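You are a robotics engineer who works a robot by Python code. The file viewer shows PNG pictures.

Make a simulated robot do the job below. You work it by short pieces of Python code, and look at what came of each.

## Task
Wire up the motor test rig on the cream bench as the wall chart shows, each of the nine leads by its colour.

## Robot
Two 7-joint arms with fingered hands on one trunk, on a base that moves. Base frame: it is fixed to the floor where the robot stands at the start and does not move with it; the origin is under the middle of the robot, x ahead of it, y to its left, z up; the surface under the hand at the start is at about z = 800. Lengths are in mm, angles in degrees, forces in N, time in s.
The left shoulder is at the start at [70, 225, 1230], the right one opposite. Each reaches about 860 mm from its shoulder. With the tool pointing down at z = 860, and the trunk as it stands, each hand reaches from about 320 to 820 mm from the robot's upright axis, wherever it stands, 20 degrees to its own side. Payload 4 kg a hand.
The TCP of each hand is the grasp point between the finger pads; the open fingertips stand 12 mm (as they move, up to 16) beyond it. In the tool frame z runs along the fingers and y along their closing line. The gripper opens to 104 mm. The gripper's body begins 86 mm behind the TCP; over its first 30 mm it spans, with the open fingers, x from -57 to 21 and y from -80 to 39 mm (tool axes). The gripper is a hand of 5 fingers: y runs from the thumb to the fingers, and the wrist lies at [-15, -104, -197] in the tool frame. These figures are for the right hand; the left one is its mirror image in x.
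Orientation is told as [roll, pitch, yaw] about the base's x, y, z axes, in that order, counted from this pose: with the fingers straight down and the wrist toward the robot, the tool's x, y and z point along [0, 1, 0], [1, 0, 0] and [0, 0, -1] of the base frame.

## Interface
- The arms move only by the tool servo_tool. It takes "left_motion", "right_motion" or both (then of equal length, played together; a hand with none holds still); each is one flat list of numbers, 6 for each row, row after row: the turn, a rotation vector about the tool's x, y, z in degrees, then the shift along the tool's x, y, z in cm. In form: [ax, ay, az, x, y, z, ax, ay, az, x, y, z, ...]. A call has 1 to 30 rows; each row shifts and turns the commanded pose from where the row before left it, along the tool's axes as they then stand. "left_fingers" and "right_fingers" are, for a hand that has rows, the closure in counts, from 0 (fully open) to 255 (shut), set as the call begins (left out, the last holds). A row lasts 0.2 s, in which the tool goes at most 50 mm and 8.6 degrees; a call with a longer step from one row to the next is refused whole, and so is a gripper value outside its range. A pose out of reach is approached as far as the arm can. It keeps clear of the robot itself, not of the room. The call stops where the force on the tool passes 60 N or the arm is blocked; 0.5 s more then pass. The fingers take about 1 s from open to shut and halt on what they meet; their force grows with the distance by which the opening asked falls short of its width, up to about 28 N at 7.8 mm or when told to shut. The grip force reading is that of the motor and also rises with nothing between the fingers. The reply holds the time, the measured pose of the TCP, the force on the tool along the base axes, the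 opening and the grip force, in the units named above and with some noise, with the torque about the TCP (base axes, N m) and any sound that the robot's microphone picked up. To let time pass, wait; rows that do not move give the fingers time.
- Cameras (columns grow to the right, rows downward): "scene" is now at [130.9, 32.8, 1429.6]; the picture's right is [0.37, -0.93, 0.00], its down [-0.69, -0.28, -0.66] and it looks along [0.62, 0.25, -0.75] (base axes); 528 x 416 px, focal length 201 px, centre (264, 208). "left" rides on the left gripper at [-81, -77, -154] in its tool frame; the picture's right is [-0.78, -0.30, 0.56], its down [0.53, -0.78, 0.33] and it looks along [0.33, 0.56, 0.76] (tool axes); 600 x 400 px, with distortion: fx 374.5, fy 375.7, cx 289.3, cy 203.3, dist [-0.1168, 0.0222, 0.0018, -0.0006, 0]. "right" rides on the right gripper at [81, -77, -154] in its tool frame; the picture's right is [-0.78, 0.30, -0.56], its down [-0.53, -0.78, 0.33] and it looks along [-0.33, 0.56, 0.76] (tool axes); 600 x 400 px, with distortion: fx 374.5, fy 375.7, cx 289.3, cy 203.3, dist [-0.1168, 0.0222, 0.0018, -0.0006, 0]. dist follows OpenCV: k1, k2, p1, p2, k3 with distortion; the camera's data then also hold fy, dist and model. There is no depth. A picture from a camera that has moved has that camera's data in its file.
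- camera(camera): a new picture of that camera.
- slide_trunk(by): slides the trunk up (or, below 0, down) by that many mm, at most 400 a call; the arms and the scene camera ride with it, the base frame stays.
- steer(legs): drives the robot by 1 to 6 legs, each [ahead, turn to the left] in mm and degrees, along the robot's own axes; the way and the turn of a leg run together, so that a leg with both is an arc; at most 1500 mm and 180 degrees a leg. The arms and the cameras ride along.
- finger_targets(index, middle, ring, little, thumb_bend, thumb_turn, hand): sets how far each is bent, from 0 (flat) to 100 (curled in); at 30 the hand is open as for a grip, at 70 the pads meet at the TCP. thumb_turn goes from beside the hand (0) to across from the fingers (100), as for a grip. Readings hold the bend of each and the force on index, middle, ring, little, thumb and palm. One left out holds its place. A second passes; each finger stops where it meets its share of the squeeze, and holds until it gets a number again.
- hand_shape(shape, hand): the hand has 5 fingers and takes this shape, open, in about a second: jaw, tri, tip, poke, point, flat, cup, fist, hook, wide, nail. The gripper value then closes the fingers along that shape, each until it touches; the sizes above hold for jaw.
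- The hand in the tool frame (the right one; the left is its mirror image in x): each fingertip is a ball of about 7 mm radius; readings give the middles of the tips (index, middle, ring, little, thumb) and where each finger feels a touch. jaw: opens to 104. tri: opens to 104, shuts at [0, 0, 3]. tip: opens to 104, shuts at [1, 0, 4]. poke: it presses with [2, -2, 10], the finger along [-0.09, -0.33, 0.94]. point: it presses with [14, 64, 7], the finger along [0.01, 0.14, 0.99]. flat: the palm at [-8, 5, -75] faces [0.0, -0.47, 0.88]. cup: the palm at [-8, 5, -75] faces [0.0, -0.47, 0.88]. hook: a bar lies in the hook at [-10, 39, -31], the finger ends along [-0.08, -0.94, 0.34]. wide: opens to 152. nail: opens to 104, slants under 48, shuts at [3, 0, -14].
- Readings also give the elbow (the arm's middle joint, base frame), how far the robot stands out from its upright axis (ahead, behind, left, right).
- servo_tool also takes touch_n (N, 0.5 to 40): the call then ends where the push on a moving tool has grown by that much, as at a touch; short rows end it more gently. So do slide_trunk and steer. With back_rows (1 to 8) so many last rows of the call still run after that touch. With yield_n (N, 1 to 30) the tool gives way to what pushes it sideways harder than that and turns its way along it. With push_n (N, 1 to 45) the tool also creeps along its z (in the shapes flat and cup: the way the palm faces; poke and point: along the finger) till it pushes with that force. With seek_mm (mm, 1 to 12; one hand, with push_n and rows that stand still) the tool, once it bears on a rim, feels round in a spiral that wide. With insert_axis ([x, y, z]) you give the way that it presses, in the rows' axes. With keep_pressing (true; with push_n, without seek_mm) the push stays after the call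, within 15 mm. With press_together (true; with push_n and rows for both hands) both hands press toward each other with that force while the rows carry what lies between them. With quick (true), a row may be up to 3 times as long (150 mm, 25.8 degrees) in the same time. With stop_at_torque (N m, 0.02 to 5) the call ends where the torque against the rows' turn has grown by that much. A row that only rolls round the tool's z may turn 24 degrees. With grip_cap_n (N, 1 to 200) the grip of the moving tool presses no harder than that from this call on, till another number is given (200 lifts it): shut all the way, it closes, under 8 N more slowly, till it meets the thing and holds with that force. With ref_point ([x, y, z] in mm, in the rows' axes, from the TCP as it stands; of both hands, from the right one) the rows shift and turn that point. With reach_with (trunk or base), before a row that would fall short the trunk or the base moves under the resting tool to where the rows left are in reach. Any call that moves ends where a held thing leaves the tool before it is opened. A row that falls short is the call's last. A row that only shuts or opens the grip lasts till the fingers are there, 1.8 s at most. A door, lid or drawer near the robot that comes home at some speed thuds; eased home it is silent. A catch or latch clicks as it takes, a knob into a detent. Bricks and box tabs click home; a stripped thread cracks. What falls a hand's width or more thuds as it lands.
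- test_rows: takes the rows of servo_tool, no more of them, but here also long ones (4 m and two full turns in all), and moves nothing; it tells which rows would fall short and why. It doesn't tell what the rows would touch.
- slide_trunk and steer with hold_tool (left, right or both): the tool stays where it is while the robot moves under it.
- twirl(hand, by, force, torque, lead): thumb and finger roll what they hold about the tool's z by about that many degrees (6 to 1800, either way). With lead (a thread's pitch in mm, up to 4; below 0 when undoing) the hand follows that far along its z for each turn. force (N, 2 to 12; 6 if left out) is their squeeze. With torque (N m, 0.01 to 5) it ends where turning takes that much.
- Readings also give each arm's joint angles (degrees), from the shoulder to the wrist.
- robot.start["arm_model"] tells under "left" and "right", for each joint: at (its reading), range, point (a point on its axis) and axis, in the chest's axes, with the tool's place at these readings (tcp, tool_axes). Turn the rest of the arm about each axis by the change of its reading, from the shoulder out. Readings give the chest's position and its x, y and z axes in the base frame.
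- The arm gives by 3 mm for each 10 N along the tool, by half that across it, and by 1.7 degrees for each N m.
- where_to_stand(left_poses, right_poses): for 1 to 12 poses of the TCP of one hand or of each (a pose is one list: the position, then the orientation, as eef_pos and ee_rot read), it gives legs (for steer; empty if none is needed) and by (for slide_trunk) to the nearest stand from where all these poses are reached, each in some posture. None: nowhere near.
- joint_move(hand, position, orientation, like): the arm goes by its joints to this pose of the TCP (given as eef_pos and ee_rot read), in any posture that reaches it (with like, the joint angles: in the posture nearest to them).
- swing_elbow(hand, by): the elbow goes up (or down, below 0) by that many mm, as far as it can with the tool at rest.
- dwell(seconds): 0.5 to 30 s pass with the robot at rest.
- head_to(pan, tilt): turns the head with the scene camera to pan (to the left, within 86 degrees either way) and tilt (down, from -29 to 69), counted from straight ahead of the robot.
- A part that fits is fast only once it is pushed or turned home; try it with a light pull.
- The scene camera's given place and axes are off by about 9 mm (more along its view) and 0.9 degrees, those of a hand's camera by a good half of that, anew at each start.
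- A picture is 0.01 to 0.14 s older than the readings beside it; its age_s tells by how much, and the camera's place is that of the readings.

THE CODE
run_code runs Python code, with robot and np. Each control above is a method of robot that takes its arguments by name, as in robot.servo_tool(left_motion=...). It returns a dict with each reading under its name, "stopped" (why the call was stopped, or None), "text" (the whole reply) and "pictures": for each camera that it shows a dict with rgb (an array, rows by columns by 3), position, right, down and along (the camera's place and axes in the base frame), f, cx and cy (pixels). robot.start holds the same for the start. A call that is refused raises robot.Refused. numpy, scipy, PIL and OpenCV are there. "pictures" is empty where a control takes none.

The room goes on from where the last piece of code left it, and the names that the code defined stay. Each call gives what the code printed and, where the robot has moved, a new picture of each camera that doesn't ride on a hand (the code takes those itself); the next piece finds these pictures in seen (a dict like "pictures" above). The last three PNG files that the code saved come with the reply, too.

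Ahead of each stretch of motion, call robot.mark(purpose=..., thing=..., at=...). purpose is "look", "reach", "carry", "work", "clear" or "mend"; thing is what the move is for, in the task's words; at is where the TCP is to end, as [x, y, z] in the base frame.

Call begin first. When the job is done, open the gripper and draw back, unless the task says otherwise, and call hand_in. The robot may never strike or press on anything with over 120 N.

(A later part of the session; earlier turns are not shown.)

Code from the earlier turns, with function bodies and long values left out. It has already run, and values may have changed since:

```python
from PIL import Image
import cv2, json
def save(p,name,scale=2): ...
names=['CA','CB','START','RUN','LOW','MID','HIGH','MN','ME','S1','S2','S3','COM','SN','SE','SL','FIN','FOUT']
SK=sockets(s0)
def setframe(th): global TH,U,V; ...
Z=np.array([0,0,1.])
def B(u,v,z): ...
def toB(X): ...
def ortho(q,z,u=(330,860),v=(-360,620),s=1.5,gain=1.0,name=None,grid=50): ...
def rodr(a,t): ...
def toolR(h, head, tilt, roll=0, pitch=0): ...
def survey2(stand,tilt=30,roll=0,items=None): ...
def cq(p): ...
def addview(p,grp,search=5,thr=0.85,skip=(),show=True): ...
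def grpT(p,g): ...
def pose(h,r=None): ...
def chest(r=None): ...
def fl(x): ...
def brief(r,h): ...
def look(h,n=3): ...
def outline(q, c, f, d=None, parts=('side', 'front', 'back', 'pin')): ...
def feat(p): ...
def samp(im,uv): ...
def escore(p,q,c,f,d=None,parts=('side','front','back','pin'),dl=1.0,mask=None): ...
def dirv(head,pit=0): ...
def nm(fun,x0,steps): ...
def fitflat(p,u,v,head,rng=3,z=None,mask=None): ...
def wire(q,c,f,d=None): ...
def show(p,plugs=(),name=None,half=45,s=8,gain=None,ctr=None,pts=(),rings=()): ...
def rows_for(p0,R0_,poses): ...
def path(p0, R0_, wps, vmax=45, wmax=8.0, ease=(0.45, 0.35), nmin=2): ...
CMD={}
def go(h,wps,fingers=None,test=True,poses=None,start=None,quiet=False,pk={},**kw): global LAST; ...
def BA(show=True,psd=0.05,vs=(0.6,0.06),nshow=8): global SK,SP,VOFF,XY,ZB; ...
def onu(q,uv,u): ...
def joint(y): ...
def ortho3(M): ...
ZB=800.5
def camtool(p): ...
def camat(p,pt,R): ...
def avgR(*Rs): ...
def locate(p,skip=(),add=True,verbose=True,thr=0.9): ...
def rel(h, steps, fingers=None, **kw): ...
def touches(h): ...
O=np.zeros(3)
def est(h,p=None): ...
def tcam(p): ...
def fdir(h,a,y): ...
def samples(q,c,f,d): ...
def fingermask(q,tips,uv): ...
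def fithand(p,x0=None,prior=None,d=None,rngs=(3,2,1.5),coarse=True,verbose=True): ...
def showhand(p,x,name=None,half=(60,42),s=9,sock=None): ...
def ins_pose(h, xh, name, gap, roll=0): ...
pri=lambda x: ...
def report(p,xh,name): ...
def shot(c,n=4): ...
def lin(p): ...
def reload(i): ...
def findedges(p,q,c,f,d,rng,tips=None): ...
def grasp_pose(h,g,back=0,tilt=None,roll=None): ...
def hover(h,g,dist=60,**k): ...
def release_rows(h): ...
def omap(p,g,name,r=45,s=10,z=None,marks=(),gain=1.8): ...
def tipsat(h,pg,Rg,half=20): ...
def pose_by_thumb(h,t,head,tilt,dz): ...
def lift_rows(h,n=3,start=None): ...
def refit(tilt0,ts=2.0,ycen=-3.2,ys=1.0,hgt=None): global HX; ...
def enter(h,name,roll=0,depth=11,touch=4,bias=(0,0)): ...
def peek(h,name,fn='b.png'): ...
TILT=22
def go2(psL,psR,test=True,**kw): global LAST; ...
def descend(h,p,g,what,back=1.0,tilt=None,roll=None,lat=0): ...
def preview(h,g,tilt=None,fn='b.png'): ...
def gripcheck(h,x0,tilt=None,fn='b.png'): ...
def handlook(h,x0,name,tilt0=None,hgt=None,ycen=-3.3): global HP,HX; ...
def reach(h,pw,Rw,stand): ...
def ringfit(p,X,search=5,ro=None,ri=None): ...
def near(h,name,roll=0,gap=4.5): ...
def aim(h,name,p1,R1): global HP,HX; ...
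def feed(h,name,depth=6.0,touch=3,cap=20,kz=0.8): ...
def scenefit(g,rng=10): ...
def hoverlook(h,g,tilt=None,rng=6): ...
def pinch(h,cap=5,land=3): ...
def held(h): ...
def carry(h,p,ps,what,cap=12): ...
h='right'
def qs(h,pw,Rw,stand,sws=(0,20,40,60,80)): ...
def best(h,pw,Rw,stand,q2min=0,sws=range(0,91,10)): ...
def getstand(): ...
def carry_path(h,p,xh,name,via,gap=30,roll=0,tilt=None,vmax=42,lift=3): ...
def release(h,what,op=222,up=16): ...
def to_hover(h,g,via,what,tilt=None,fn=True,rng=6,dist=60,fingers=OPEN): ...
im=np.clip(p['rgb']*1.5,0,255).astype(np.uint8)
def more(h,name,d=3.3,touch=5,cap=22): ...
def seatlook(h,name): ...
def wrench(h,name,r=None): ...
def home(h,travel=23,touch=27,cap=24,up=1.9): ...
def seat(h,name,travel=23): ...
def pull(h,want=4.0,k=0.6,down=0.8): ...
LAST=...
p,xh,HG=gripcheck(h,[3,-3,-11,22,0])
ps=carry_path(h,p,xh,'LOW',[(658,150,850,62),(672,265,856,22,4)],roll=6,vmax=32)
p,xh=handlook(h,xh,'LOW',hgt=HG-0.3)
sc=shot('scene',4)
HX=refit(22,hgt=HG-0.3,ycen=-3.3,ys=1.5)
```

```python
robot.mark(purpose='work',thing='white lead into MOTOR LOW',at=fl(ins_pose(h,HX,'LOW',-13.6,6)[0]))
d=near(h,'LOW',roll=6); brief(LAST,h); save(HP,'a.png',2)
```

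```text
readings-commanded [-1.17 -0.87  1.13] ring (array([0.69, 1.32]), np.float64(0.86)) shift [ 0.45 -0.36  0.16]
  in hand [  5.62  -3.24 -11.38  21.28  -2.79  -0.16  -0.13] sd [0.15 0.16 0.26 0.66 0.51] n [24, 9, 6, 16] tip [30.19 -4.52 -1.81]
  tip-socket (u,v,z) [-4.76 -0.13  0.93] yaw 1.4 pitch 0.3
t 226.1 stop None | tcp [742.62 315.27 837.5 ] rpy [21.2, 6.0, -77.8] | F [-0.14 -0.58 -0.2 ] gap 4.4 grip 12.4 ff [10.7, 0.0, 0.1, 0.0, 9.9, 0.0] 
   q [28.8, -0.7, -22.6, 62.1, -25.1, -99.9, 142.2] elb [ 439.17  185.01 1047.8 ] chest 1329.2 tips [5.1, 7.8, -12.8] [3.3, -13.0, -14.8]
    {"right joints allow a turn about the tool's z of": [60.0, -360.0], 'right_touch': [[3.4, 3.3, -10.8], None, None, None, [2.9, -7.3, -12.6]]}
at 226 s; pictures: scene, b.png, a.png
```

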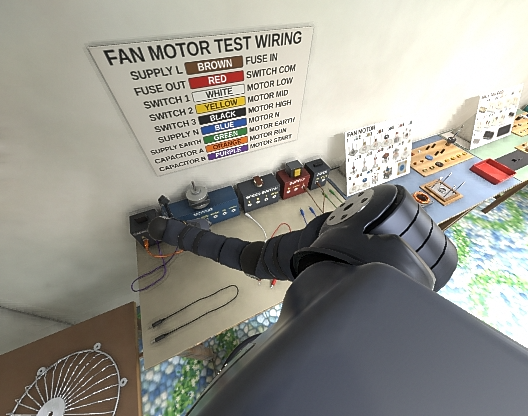

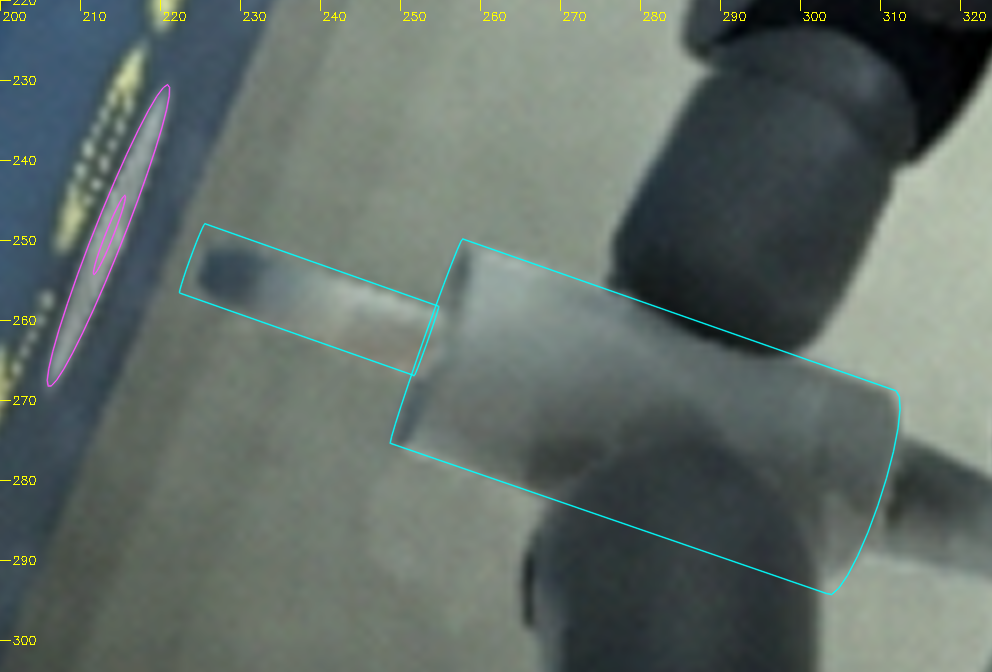

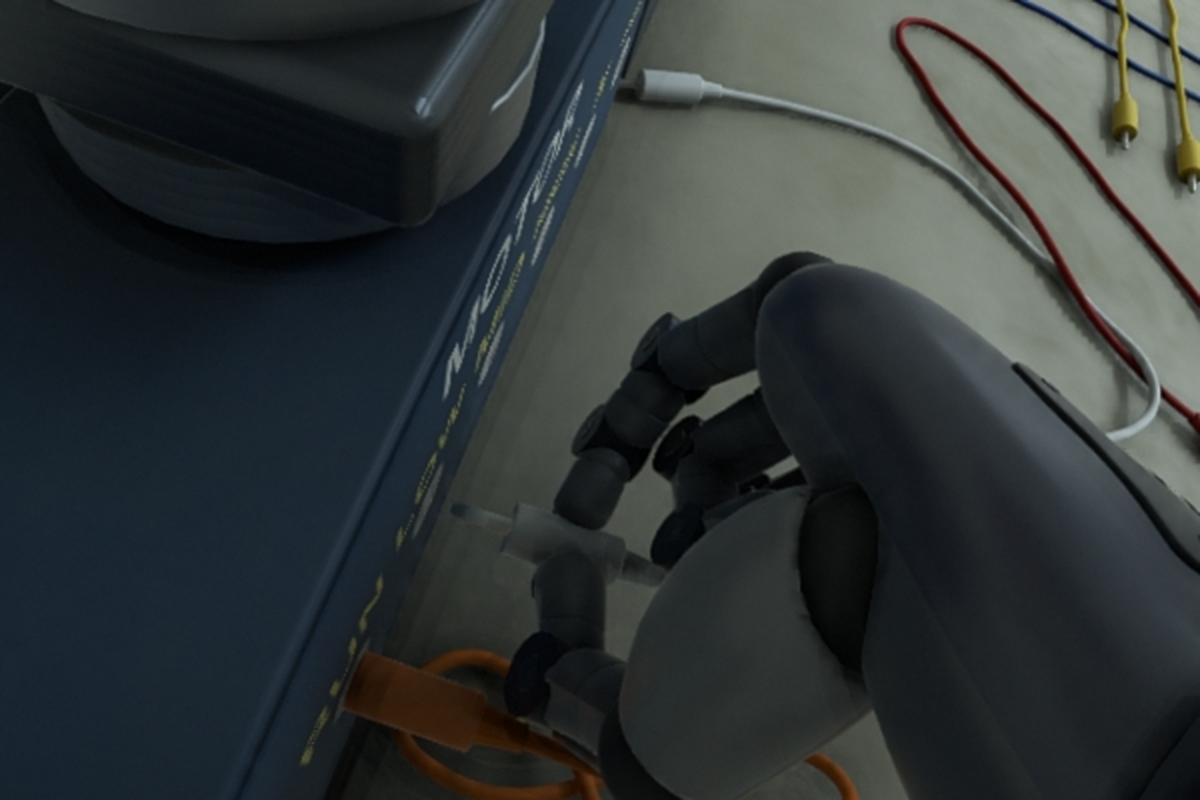

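```python
def inlook(h,name):
    p=look(h,3); pt,R=locate(p,skip=names)
    # the socket's ring fixes the depth along the bench's axis
    xh=fithand(p,HX,prior=lambda x:[(x[2]-HX[2])/0.5,(x[3]-HX[3])/1],coarse=False,rngs=(4,2,1.5)); dd=report(p,xh,name)
    slip=(HX[:3]-xh[:3])@fdir(h,HX[3],HX[4]); print('  slip in hand %.1f'%slip)
    show(p,[(pt+R@xh[:3],R@fdir(h,xh[3],xh[4]))],'b.png',ctr=(268 if h=='right' else 310,264),half=(62,42),rings=[SK[name]],s=8,gain=2.2); return dd,slip
def feed(h,name,depth=6.0,touch=4,cap=20,kz=0.8):
    d=report(HP,HX,name); cor=-V*d[1]-Z*d[2]*kz
    e=toB(np.cross(U,(HP['est'][0]+HP['est'][1]@HX[:3])-cq(HP)['position'])); e=B(*e)/np.linalg.norm(e)
    cor+=e*((-V*d[1]-Z*d[2]-cor)@e)
    n=int(np.ceil((-d[0]+depth-1)/1.6)); st=(-d[0]+depth-1)/n
    r=rel(h,[(cor+U*1.0,O)]+[(U*st,O)]*n,touch_n=touch,grip_cap_n=cap,fingers=255); touches(h); wrench(h,name)
    return inlook(h,name)
dd,slip=feed(h,'LOW')
```

```text
tip-socket (u,v,z) [-4.76 -0.13  0.93] yaw 1.4 pitch 0.3
t 227.9 stop stopped in row 7 (right hand): the force on the tool changed by as much as was asked; the commanded pose now lies on the row's line, as far along as the tool got | tcp [748.37 314.8  836.3 ] rpy [21.3, 5.9, -77.8] | F [ 0.37 -0.19 -0.6 ] gap 2.7 grip 19.8 ff [18.9, 0.0, 0.1, 0.0, 17.7, 0.1] 
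   q [29.6, -0.8, -22.3, 60.6, -25.1, -99.1, 142.2] elb [ 445.65  184.99 1053.3 ] chest 1329.2 tips [2.4, 8.2, -12.6] [3.6, -12.0, -15.1]
    {"right joints allow a turn about the tool's z of": [60.0, -360.0], 'stopped in row 7 (right hand)': "the force on the tool changed by as much as was asked; the commanded pose now lies on the row's line, as far along as the tool got", 'right_touch': [[2.9, 3.5, -9.7], None, None, None, [3.2, -7.5, -10.8]]}
   rows 8 miss [-5.01 -0.65 -0.43] [-0.08 -0.12 -0.01]
   touch 0 [2.9, 3.5, -9.7] z 846.0
   touch 4 [3.2, -7.5, -10.8] z 848.2
  F [ 0.37 -0.19 -0.6 ] T about TCP [-0.01 -0.02 -0.01] about the pin [-0.01 -0.04 -0.  ] tcp-socket [-27.12  -2.97 -12.89]
  in hand [  5.59  -2.77 -11.1   21.14   3.44  -0.22  -0.19] sd [0.22 0.23 0.43 0.95 0.6 ] n [22, 12, 5, 14] tip [30.17 -1.19 -1.59]
  tip-socket (u,v,z) [ 0.02 -3.41 -0.3 ] yaw -4.9 pitch -0.1
  slip in hand -0.0
at 228 s; pictures: scene, b.png
```

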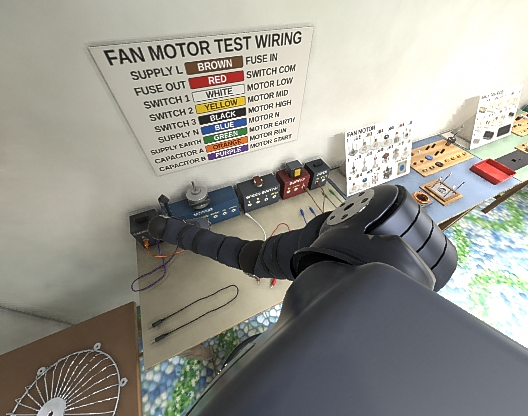

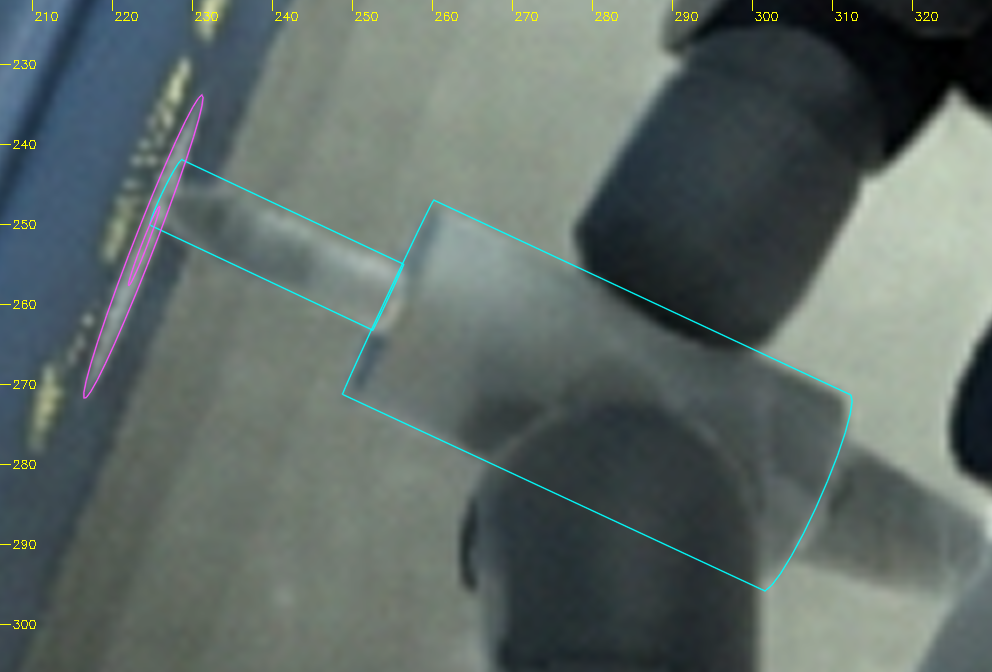

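```python
def near(h,name,roll=0,gap=4.5,yaw=0,cap=20,back=0):
    st=HP['est']; p1,R1=ins_pose(h,HX,name,gap,roll)
    if yaw:
        Rz=rodr(Z,np.radians(yaw)); c=SK[name]-U*gap; p1=c+Rz@(p1-c); R1=Rz@R1
    wps=([(st[0]-U*back,st[1])] if back else [])+[(p1,R1)]
    r=go(h,wps,start=st,pk=dict(vmax=9 if not back else 3,wmax=3,ease=(0.7,0.35)),quiet=True,grip_cap_n=cap,fingers=255); CMD[h]=(p1,R1)
    if r is None: return None
    brief(r,h)
    return aim(h,name,p1,R1)
p=look(h,4); locate(p,skip=['LOW']); HP=p; HX=fithand(p,[5.59,-2.77,-11.1,21.14,3.44],prior=lambda x:[(x[2]+11.3)/0.5,(x[3]-21.4)/1],coarse=False,rngs=(2,1.5)); report(HP,HX,'LOW')
robot.mark(purpose='mend',thing='white lead into MOTOR LOW',at=fl(ins_pose(h,HX,'LOW',3,6)[0]))
d=near(h,'LOW',roll=6,gap=3,yaw=-2,back=2)
```

```text
in hand [  5.55  -2.71 -11.02  21.13   3.37  -0.21  -0.2 ] sd [0.23 0.23 0.43 0.94 0.61] n [21, 12, 5, 14] tip [30.13 -1.16 -1.52]
  tip-socket (u,v,z) [ 0.01 -3.42 -0.39] yaw -4.8 pitch -0.1
t 228.8 stop None | tcp [745.35 315.53 835.8 ] rpy [21.6, 6.3, -74.9] | F [-0.04 -0.61  0.8 ] gap 2.7 grip 20.2 ff [19.2, 0.0, 0.0, 0.0, 18.2, 0.0] 
   q [28.1, 0.1, -23.0, 63.5, -24.9, -98.4, 140.1] elb [ 439.66  181.5  1045.3 ] chest 1329.2 tips [2.4, 8.2, -12.6] [3.6, -12.0, -15.1]
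    {"right joints allow a turn about the tool's z of": [70.0, -360.0], 'right_touch': [[3.0, 4.3, -9.4], None, None, None, [4.6, -7.6, -10.5]]}
  readings-commanded [-0.14 -1.43 -0.56] ring (array([1.19, 1.91]), np.float64(0.87)) shift [ 0.75 -0.47  0.23]
  in hand [  4.84  -2.88 -11.14  20.99   4.09  -0.21  -0.08] sd [0.14 0.17 0.28 0.68 0.55] n [25, 14, 4, 15] tip [29.42 -1.   -1.7 ]
  tip-socket (u,v,z) [-3.08 -1.55 -0.17] yaw -2.7 pitch 0.1
at 229 s; pictures: scene, b.png
```

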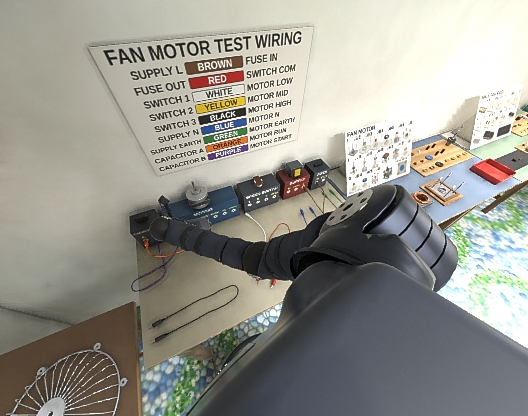

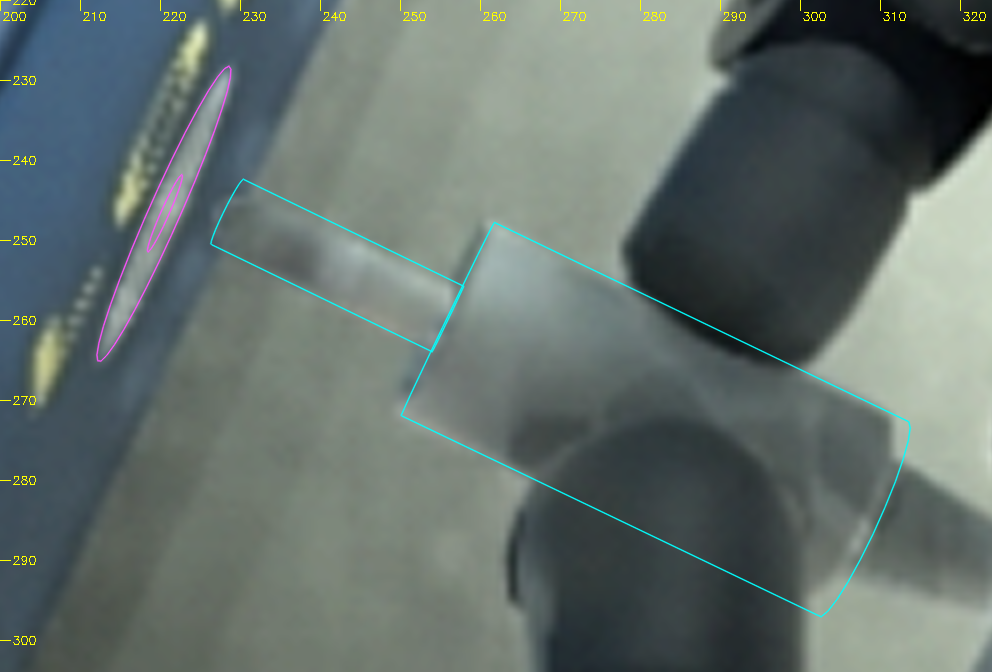

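```python
robot.mark(purpose='work',thing='white lead into MOTOR LOW',at=fl(ins_pose(h,HX,'LOW',-13.6,6)[0]))
dd,slip=feed(h,'LOW')
```

```text
tip-socket (u,v,z) [-3.08 -1.55 -0.17] yaw -2.7 pitch 0.1
t 230.6 stop stopped in row 6 (right hand): the force on the tool changed by as much as was asked; the commanded pose now lies on the row's line, as far along as the tool got | tcp [749.55 318.42 836.  ] rpy [21.6, 6.3, -75.0] | F [-1.38 -0.59  0.4 ] gap 3.1 grip 17.2 ff [15.5, 0.0, 0.1, 0.0, 16.2, 0.1] 
   q [28.8, -0.3, -22.8, 62.2, -24.9, -97.9, 140.3] elb [ 440.34  181.33 1049.9 ] chest 1329.2 tips [2.4, 8.2, -12.6] [2.4, -12.0, -15.4]
    {"right joints allow a turn about the tool's z of": [70.0, -360.0], 'stopped in row 6 (right hand)': "the force on the tool changed by as much as was asked; the commanded pose now lies on the row's line, as far along as the tool got", 'right_touch': [[1.5, 3.5, -8.2], None, None, None, [1.6, -8.2, -9.4]]}
   rows 7 miss [-4.88  1.35  0.06] [-0.  -0.  -0.1]
   touch 0 [1.5, 3.5, -8.2] z 843.7
   touch 4 [1.6, -8.2, -9.4] z 846.2
  F [-1.38 -0.59  0.4 ] T about TCP [-0.02  0.03  0.  ] about the pin [-0.03  0.06  0.02] tcp-socket [-25.93   0.65 -13.19]
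  in hand [  3.21  -3.18 -10.52  20.31   2.02  -0.28  -0.26] sd [0.25 0.25 0.47 0.95 0.62] n [23, 15, 6, 14] tip [27.96 -2.25 -1.37]
  tip-socket (u,v,z) [-0.87  2.74 -1.08] yaw -0.8 pitch 1.1
  slip in hand 1.3
at 231 s; pictures: scene, b.png
```

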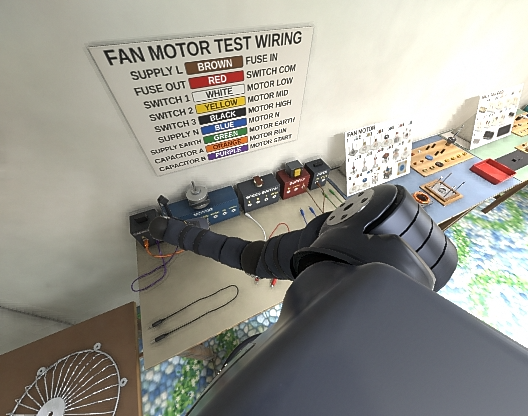

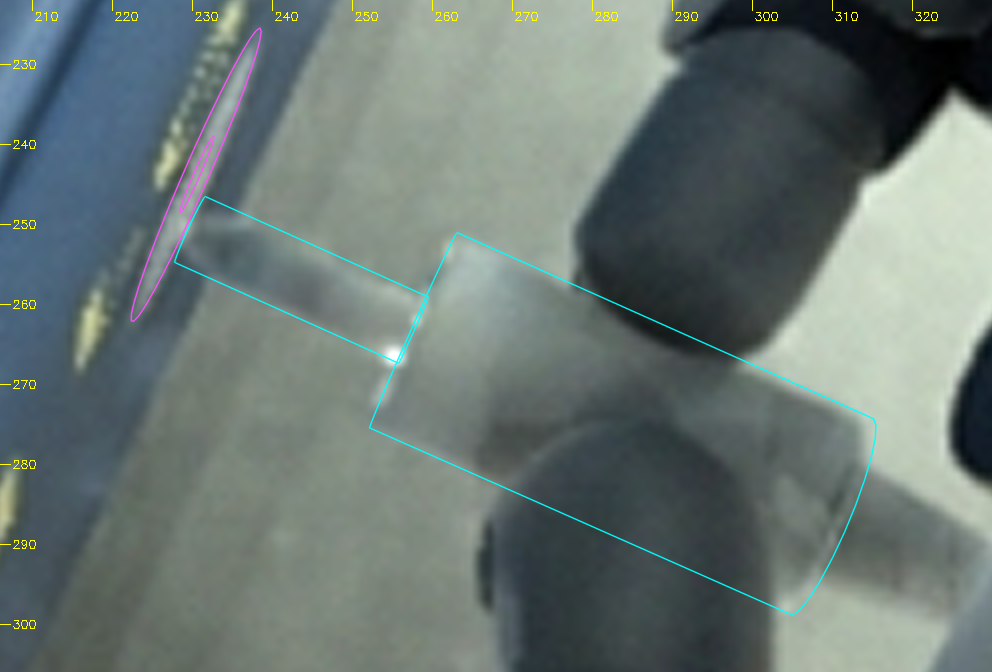

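```python
def avgread(h,n=12):
    T=[];Fs=[];P=[];TP=[]
    for i in range(n):
        r=robot.camera(camera=h); t=r.get(h+'_touch')
        if t and t[0] and t[4]: T.append([t[0],t[4]])
        Fs.append(r[h+'_ft_force']); P.append(r[h+'_eef_pos']); TP.append([r[h+'_fingertips'][0],r[h+'_fingertips'][4]])
    T=np.array(T); print('  touch',T.mean(0).ravel(),'sd',T.std(0).ravel(),'\n  F',toB(np.mean(Fs,0)),'tcp',toB(np.mean(P,0)),'sd',np.std(P,0),'tips',np.mean(TP,0).ravel(),r[h+'_grip_force']); return T.mean(0)
Tm=avgread(h)
p=look(h,6); locate(p,skip=['LOW']); HP=p
for z0,zs in ((-10.5,20),(-10.5,.2),(-9.4,.2),(-8.4,.2)):
    x=fithand(p,[3.21-0.53*(z0+10.5),-3.18+0.5*(z0+10.5),z0,20.3,2],prior=lambda x:[(x[2]-z0)/zs,(x[3]-21.5)/3],coarse=False,rngs=(2,1.5)); report(p,x,'LOW')
im=p['rgbf'] if 'rgbf' in p else p['rgb']; im=np.clip((np.asarray(im,float)[225:310,210:340]-30)*3,0,255).astype(np.uint8)
Image.fromarray(cv2.resize(im,None,fx=9,fy=9,interpolation=cv2.INTER_CUBIC)).save('a.png')
```

```text
Traceback (most recent call last):
  File "code124", line 8, in <module>
    Tm=avgread(h)
  File "code124", line 6, in avgread
    Fs.append(r[h+'_ft_force']); P.append(r[h+'_eef_pos']); TP.append([r[h+'_fingertips'][0],r[h+'_fingertips'][4]])
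              ~^^^^^^^^^^^^^^^
KeyError: 'right_ft_force'
at 231 s; pictures: none, as the robot has not moved
```

```python
print(robot.camera(camera=h)['text'][:600])
p=look(h,8); locate(p,skip=['LOW']); HP=p
for z0,zs in ((-10.5,20),(-10.5,.2),(-9.4,.2),(-8.4,.2)):
    x=fithand(p,[3.21-0.53*(z0+10.5),-3.18+0.5*(z0+10.5),z0,20.3,2],prior=lambda x:[(x[2]-z0)/zs,(x[3]-21.5)/3],coarse=False,rngs=(2,1.5)); report(p,x,'LOW')
im=p['rgbf'] if 'rgbf' in p else p['rgb']; print(np.asarray(im).max()); im=np.clip((np.asarray(p['rgb'],float)[225:310,210:340]-25)*3.2,0,255).astype(np.uint8)
Image.fromarray(cv2.resize(im,None,fx=9,fy=9,interpolation=cv2.INTER_CUBIC)).save('a.png')
```

```text
taken
  in hand [ 0.97 -0.92 -5.88 21.64  2.93 -0.12 -0.14] sd [0.66 0.58 1.17 2.33 1.16] n [21, 14, 4, 12] tip [25.48  0.43  3.84]
  tip-socket (u,v,z) [-1.2   0.7  -7.09] yaw -1.6 pitch -0.3
  in hand [  3.62  -3.16 -10.43  15.99   0.16  -0.27  -0.25] sd [0.19 0.14 0.2  1.43 0.71] n [23, 15, 5, 14] tip [28.99 -3.09 -3.16]
  tip-socket (u,v,z) [-0.58  3.35  1.05] yaw 0.5 pitch 5.6
  in hand [ 2.96 -2.62 -9.34 17.08  0.69 -0.25 -0.22] sd [0.19 0.14 0.2  1.49 0.73] n [21, 14, 5, 13] tip [28.19 -2.31 -1.58]
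  tip-socket (u,v,z) [-0.73  2.77 -0.79] yaw 0.1 pitch 4.5
  in hand [ 2.4  -2.14 -8.35 18.14  1.17 -0.21 -0.21] sd [0.19 0.14 0.2  1.54 0.75] n [21, 14, 5, 13] tip [27.49 -1.6  -0.13]
  tip-socket (u,v,z) [-0.84  2.23 -2.46] yaw -0.2 pitch 3.4
196.75
at 231 s; pictures: a.png
```

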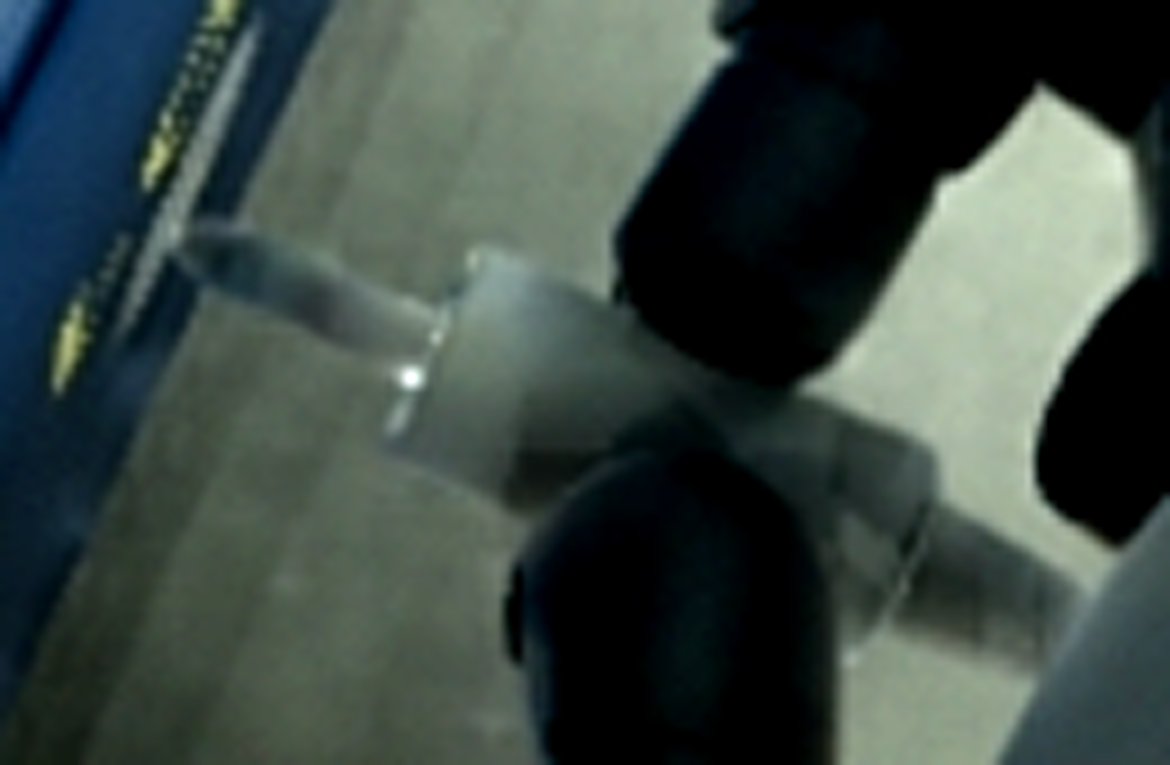

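```python
g=(706,293,2); pg,Rg=grasp_pose(h,g,0); pg[2]=798.6; st=p['est']
robot.mark(purpose='mend',thing='white lead, first plug',at=fl(pg))
ps=path(*st,[(st[0]-U*10,st[1]),(pg+Z*14+U*5,Rg),(pg,Rg)],vmax=16,wmax=4,ease=(0.5,0.25))
r=go(h,None,poses=ps,start=st); touches(h)
p,xh=preview(h,(706,293,2)); save(p,'a.png',2)
```

```text
t 232.3 stop None | tcp [708.56 291.94 799.9 ] rpy [21.9, -0.1, -74.4] | F [ 0.24 -0.27 -0.5 ] gap 3.7 grip 9.2 ff [8.7, 0.0, 0.1, 0.1, 9.0, 0.0] 
   q [22.6, 0.2, -25.9, 63.1, -29.8, -98.6, 143.0] elb [ 410.71  166.09 1033.  ] chest 1329.2 tips [3.7, 7.8, -13.0] [2.3, -13.1, -15.7]
    {"right joints allow a turn about the tool's z of": [60.0, -360.0], 'right_touch': [[1.1, 2.7, -8.9], None, None, None, [2.2, -8.0, -11.5]]}
   rows 7 miss [-0.39 -0.56  1.3 ] [-0.12  0.07 -0.03]
   touch 0 [1.1, 2.7, -8.9] z 808.6
   touch 4 [2.2, -8.0, -11.5] z 811.4
  rings ['LOW', 'MID', 'HIGH', 'MN'] shift [ 1.05 -0.51 -0.19] rot [0.01 0.01 0.01] res 0.13
  in hand [ 1.73 -1.98 -6.66 22.2   2.77  0.08 -0.22] sd [0.15 0.16 0.27 0.96 0.6 ] n [26, 14, 4, 16] tip [26.14 -0.7   3.3 ]
  plug from pinch centre: along 2.0, side(+index) -1.4, tips above touch 4.0
at 232 s; pictures: scene, b.png, a.png
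```

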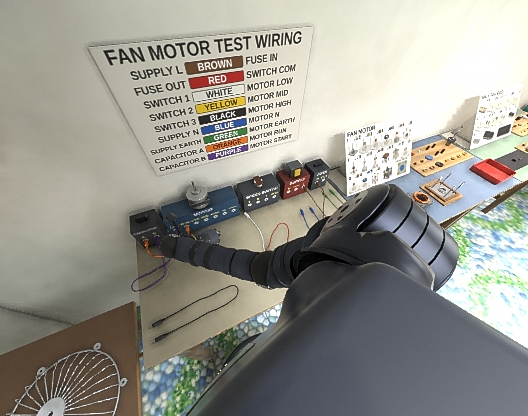

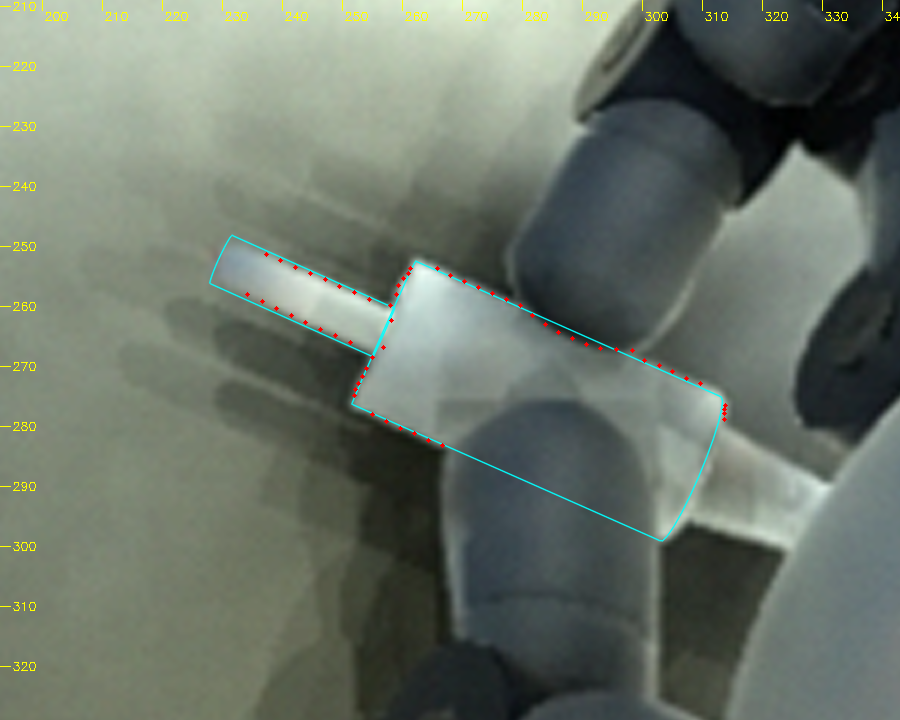

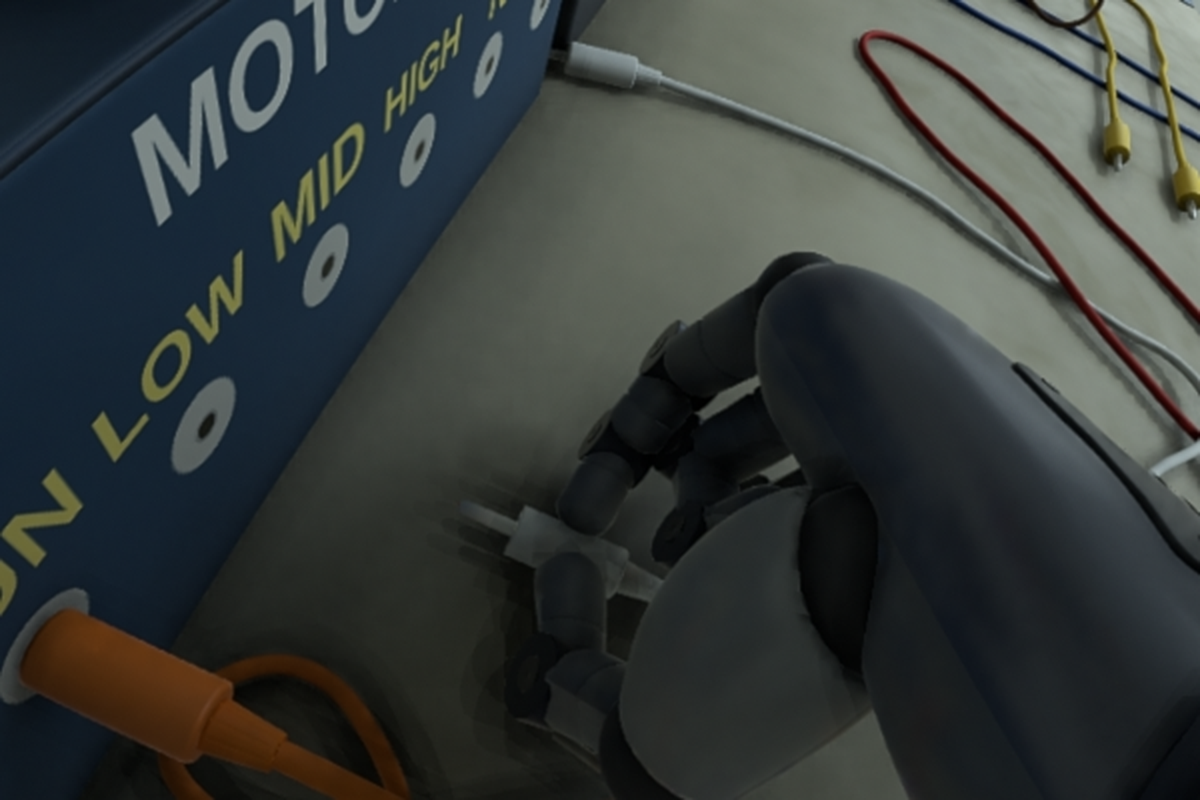

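```python
r=rel(h,[(-Z*2.2,O)],quiet=True)
dn=fl(pose(h)[1].T@-Z)
r=rel(h,[(O,O)]*3,fingers=218,grip_cap_n=5,push_n=3,insert_axis=dn); touches(h)
p,xh=preview(h,(706,293,2),fn='a.png')
```

```text
t 234.6 stop None | tcp [708.45 290.63 796.3 ] rpy [21.9, -0.1, -74.4] | F [0.53 0.08 1.  ] gap 16.5 grip 0.0 ff [0.0, 0.1, 0.1, 0.0, 0.0, 0.0] 
   q [22.6, 0.0, -25.9, 62.2, -29.8, -97.9, 143.4] elb [ 410.51  167.37 1029.7 ] chest 1329.2 tips [2.7, 15.0, -14.2] [1.9, -15.5, -14.7]
    {"right joints allow a turn about the tool's z of": [60.0, -360.0], 'left_mean force': [0.06, -0.01, 0.32], 'right_mean force': [0.0, 0.3, 0.0]}
   rows 3 miss [ 0.78 -1.01 -1.7 ] [0. 0. 0.]
  rings ['LOW', 'MID', 'HIGH', 'MN'] shift [ 0.46  0.47 -0.42] rot [ 0.01  0.01 -0.02] res 0.11
  in hand [  3.83  -5.25 -10.    21.96  -5.56  -0.01  -0.04] sd [0.16 0.18 0.27 0.92 0.65] n [18, 12, 3, 10] tip [28.2  -7.81 -0.17]
  plug from pinch centre: along 3.2, side(+index) -4.7, tips above touch 0.1
at 235 s; pictures: scene, a.png
```

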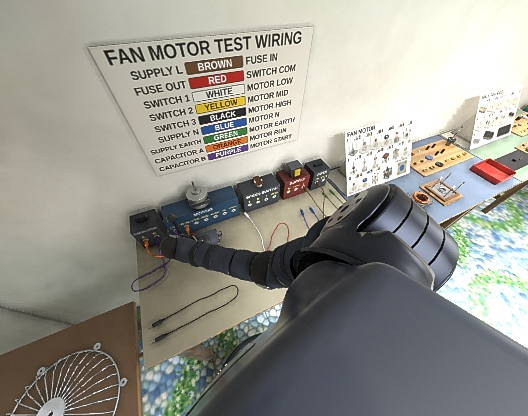

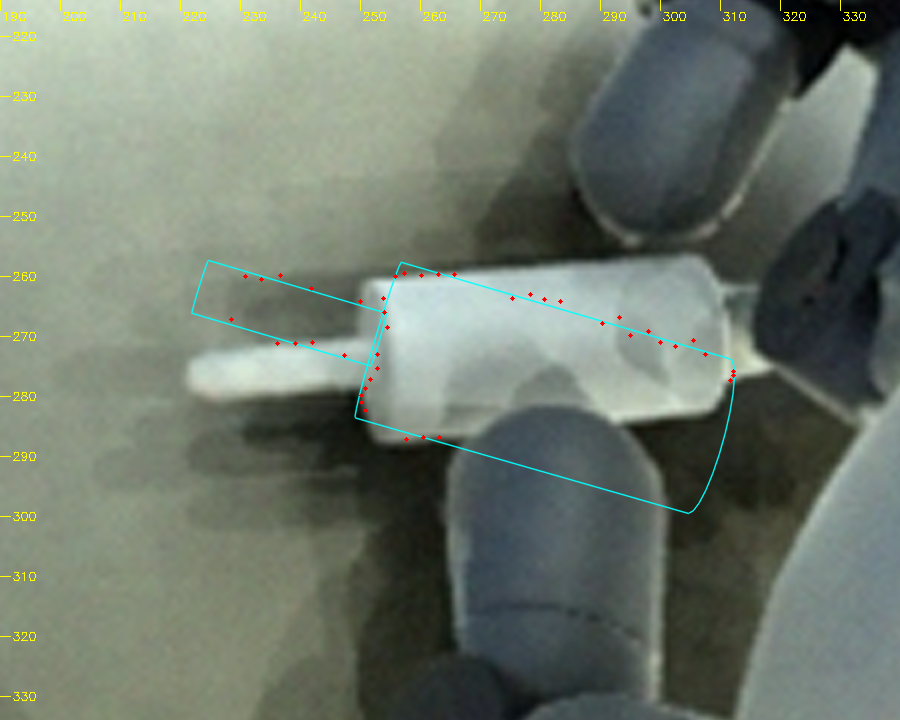

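```python
pt,R=p['est']
xh=fithand(p,[4.5,-2,-10,22,-27],prior=lambda x:[((pt+R@x[:3])[2]-ZB-6)/0.3,(x[3]-22)/1]); showhand(p,xh,'a.png',half=(75,60),s=6)
c=toB(pt+R@xh[:3]); f=toB(R@fdir(h,xh[3],xh[4])); g=(c[0],c[1],np.degrees(np.arctan2(f[1],f[0]))); print(g,toB(pt),toB(grasp_pose(h,g,2)[0]))
```

```text
in hand [  4.81  -2.25  -9.51  21.11 -27.88   0.01  -0.3 ] sd [0.15 0.15 0.26 0.72 0.36] n [28, 14, 8, 16] tip [ 26.58 -14.59  -1.11]
(np.float64(710.0735658794094), np.float64(293.74873467424743), np.float64(29.81991504163527)) [709.22 291.45 795.61] [711.18 293.69 795.57]
at 235 s; pictures: a.png
```

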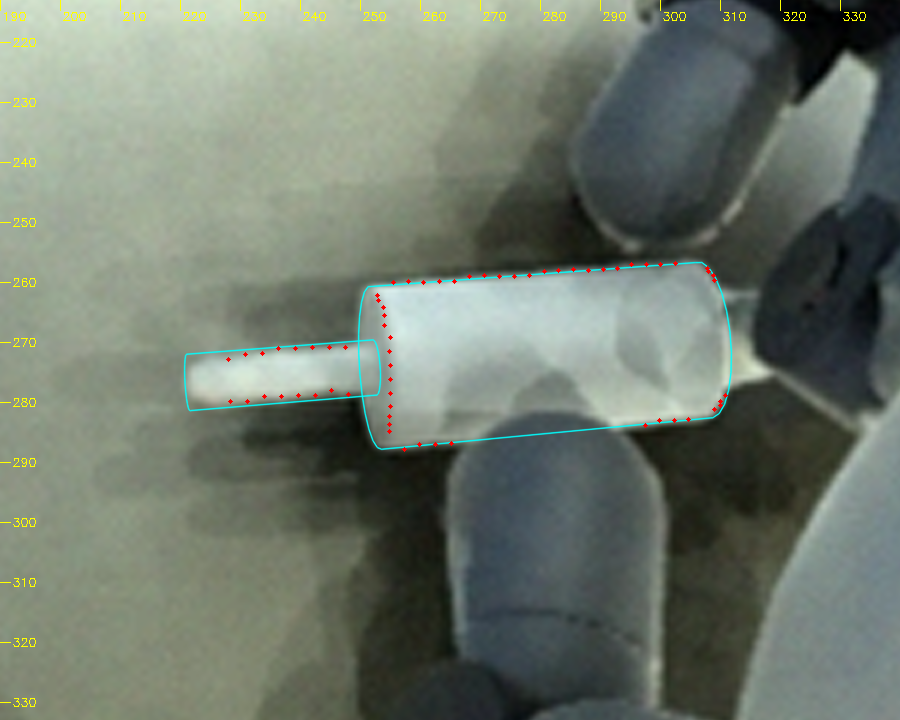

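```python
g=(g[0],g[1],28.5); pg,Rg=grasp_pose(h,g,2.0); pg=pg+Z*0.8
ps=path(*p['est'],[(pg,Rg)],vmax=10,wmax=7.5,ease=(0.8,0.6))
r=go(h,None,poses=ps,start=p['est'],fingers=208); touches(h)
p,xh=preview(h,g,fn='a.png')
```

```text
t 236.1 stop None | tcp [711.34 292.81 794.6 ] rpy [22.3, -0.4, -47.6] | F [ 0.82  0.83 -0.2 ] gap 18.4 grip 0.1 ff [0.1, 0.1, 0.0, 0.0, 0.0, 0.0] 
   q [14.8, 9.9, -32.1, 77.5, -26.7, -85.6, 125.9] elb [ 397.71  100.61 1019.8 ] chest 1329.2 tips [3.0, 17.1, -14.1] [2.6, -17.5, -14.4]
    {"right joints allow a turn about the tool's z of": [100.0, -360.0]}
   rows 5 miss [ 0.17 -0.86 -1.77] [-0.09 -0.49  0.27]
  rings ['LOW', 'MID', 'HIGH', 'MN', 'ME'] shift [-0.14  0.03  1.67] rot [-0.04 -0.03 -0.  ] res 0.11
  in hand [ 3.23 -1.52 -9.81 22.1  -1.1   0.02 -0.3 ] sd [0.15 0.14 0.25 0.85 0.47] n [31, 15, 8, 16] tip [27.68 -2.02  0.12]
  plug from pinch centre: along 2.3, side(+index) -0.9, tips above touch 0.5
at 236 s; pictures: scene, a.png
```

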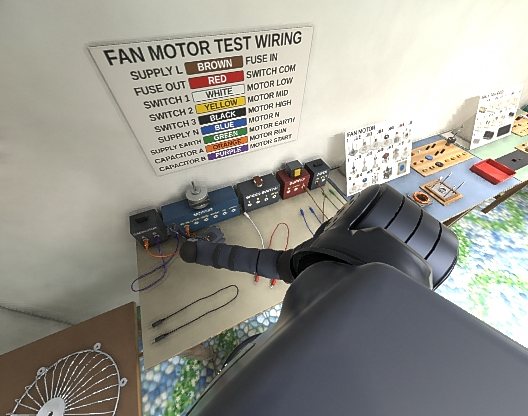

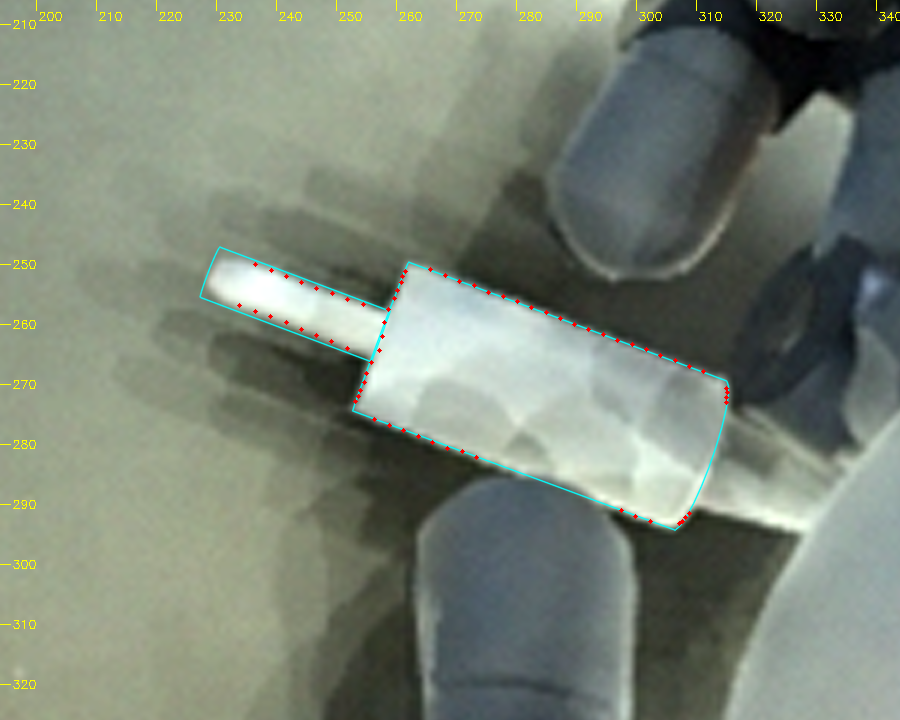

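```python
pinch(h,land=2); p,xh,HG=gripcheck(h,[5,-3,-12,22,0]); print(held(h))
X=xh.copy(); X[3]=22; pI,RI=ins_pose(h,X,'LOW',12,6); print(toB(pI))
```

```text
landed z 793.9 F 0.9
   touch 4 [-2.4, -19.2, -6.9] z 799.3
t 238.9 stop None | tcp [711.17 293.36 793.  ] rpy [22.2, -0.4, -47.8] | F [-0.07 -0.29  4.8 ] gap 7.2 grip 4.6 ff [6.4, 0.1, 0.1, 0.0, 5.6, 0.0] 
   q [14.8, 9.7, -32.0, 76.7, -26.9, -85.1, 126.4] elb [ 395.86   98.48 1015.6 ] chest 1328.5 tips [4.1, 8.6, -14.1] [2.8, -13.0, -16.4]
    {"right joints allow a turn about the tool's z of": [100.0, -360.0], 'right_touch': [[2.4, 6.2, -12.5], None, None, None, [1.3, -8.3, -13.3]]}
   touch 0 [2.4, 6.2, -12.5] z 805.5
   touch 4 [1.3, -8.3, -13.3] z 805.7
  rings ['LOW', 'MID', 'HIGH', 'MN', 'ME'] shift [-0.15 -0.08  0.53] rot [-0.03 -0.02 -0.01] res 0.23
  in hand [  4.61  -2.59 -13.19  21.54  -3.07  -0.01  -0.31] sd [0.59 0.51 0.98 2.05 0.99] n [25, 15, 8, 16] tip [29.13 -4.01 -3.51]
  axis over bench 6.9 height over TCP if on bench 13.0
True
[737.62 316.62 835.03]
at 239 s; pictures: scene, b.png
```

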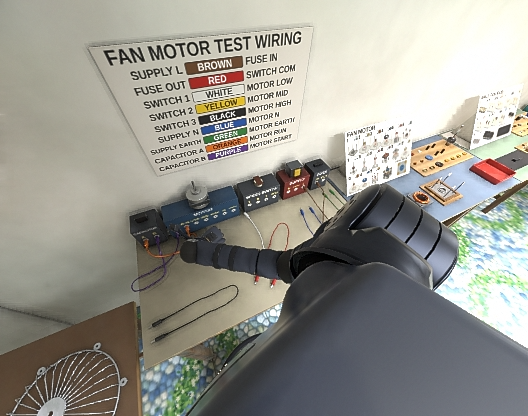

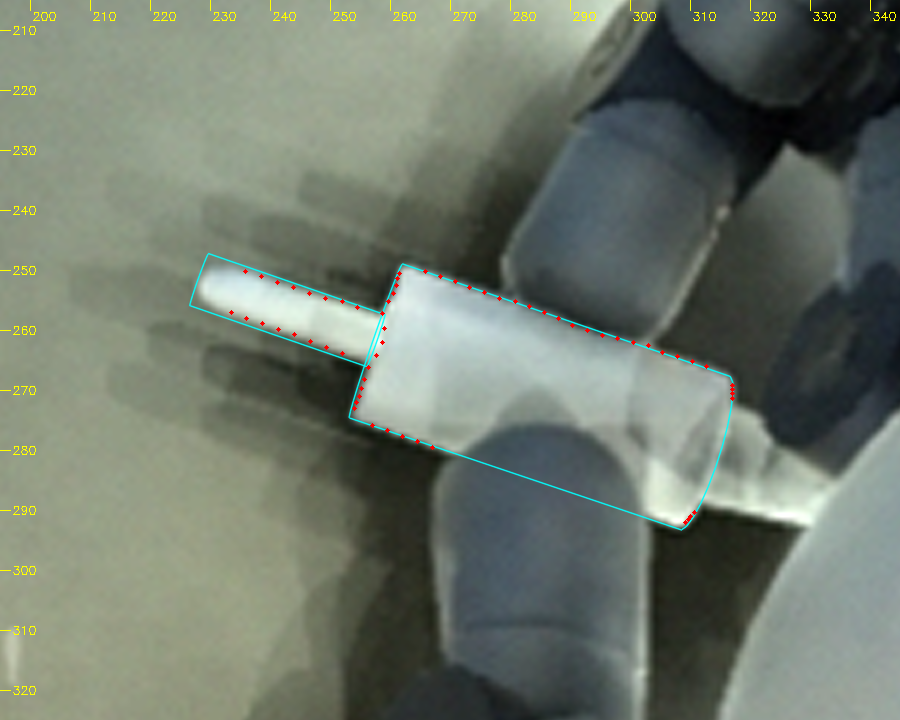

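```python
def handlook(h,x0,name,tilt0=None,hgt=None,ycen=-3.3,coarse=True):
    global HP,HX
    tilt0=tilt0 or TILT
    p=look(h,4); pt,R=locate(p); xh=fithand(p,x0,prior=lambda x:[(x[1]-ycen)/1.5,(x[3]-tilt0)/5],coarse=coarse); HP,HX=p,xh
    xh=refit(tilt0,hgt=hgt,ycen=ycen,ys=1.5); report(p,xh,name)
    a=showhand(p,xh,None,half=(60,42),s=6); b=cv2.resize(np.clip(p['rgb']*1.4,0,255).astype(np.uint8),(756,504),interpolation=cv2.INTER_CUBIC)
    Image.fromarray(np.hstack([a,b])).save('a.png'); return p,xh
def near(h,name,roll=0,gap=4.5,yaw=0):
    st=HP['est']; p1,R1=ins_pose(h,HX,name,gap,roll)
    if yaw:
        Rz=rodr(Z,np.radians(yaw)); c=SK[name]-U*gap; p1=c+Rz@(p1-c); R1=Rz@R1
    L=(p1-st[0])@U
    r=go(h,[(p1-U*L*0.45,R1),(p1,R1)],start=st,pk=dict(vmax=9,wmax=4,ease=(0.7,0.35)),quiet=True); CMD[h]=(p1,R1)
    if r is None: return None
    brief(r,h)
    return aim(h,name,p1,R1)
def feed(h,name,depth=6.0,touch=3,kz=0.8):
    d=report(HP,HX,name); cor=-V*d[1]-Z*d[2]*kz
    e=toB(np.cross(U,(HP['est'][0]+HP['est'][1]@HX[:3])-cq(HP)['position'])); e=B(*e)/np.linalg.norm(e)
    cor+=e*((-V*d[1]-Z*d[2]-cor)@e)
    n=int(np.ceil((-d[0]+depth-1)/1.6)); st=(-d[0]+depth-1)/n
    r=rel(h,[(cor+U*1.0,O)]+[(U*st,O)]*n,touch_n=touch); touches(h); wrench(h,name)
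    return inlook(h,name)
X[4]=-2; pI,RI=ins_pose(h,X,'LOW',22,6)
lr=lift_rows(h,2,p['est']); ps=lr+path(*lr[-1],[(B(717,308,829),toolR(h,8,22,4)),(pI,RI)],vmax=16,wmax=7,ease=(0.7,0.35))
carry(h,p,ps,'white lead to MOTOR LOW')
p,xh=handlook(h,[5.4,-3.1,-11.8,22,-2],'LOW',hgt=HG-0.3,coarse=False)
```

```text
t 241.1 stop None | tcp [726.5  316.29 834.  ] rpy [21.3, 6.1, -78.3] | F [ 0.12 -0.34 -0.1 ] gap 6.0 grip 5.6 ff [4.7, 0.0, 0.0, 0.0, 4.6, 0.0] 
   q [26.4, -1.3, -22.5, 65.0, -26.2, -101.2, 142.8] elb [ 430.55  179.59 1042.2 ] chest 1328.5 tips [4.1, 8.6, -14.1] [2.9, -12.6, -14.6]
    {"right joints allow a turn about the tool's z of": [60.0, -360.0], 'right_touch': [[2.7, 4.0, -12.4], None, None, None, [2.3, -6.8, -12.9]]}
   rows 8 miss [-1.16 -0.34 -1.03] [0.   0.5  0.13]
   touch 0 [2.7, 4.0, -12.4] z 846.0
   touch 4 [2.3, -6.8, -12.9] z 847.5
Traceback (most recent call last):
  File "code131", line 4, in handlook
    p=look(h,4); pt,R=locate(p); xh=fithand(p,x0,prior=lambda x:[(x[1]-ycen)/1.5,(x[3]-tilt0)/5],coarse=coarse); HP,HX=p,xh
                      ~~~~~~^^^
  File "code28", line 9, in locate
    o=ringfit(q,SK[n],4)
  File "code67", line 7, in ringfit
    return _ringfit(p,X,search,ro,ri)
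  File "code13", line 20, in ringfit
    T=ndi.gaussian_filter(((rr<ro)&(rr>ri)).astype(float),sig*ss)[::ss,::ss]
                                    ^^^^^
ValueError: operands could not be broadcast together with shapes (225,129) (3,3)
at 241 s; pictures: scene
```

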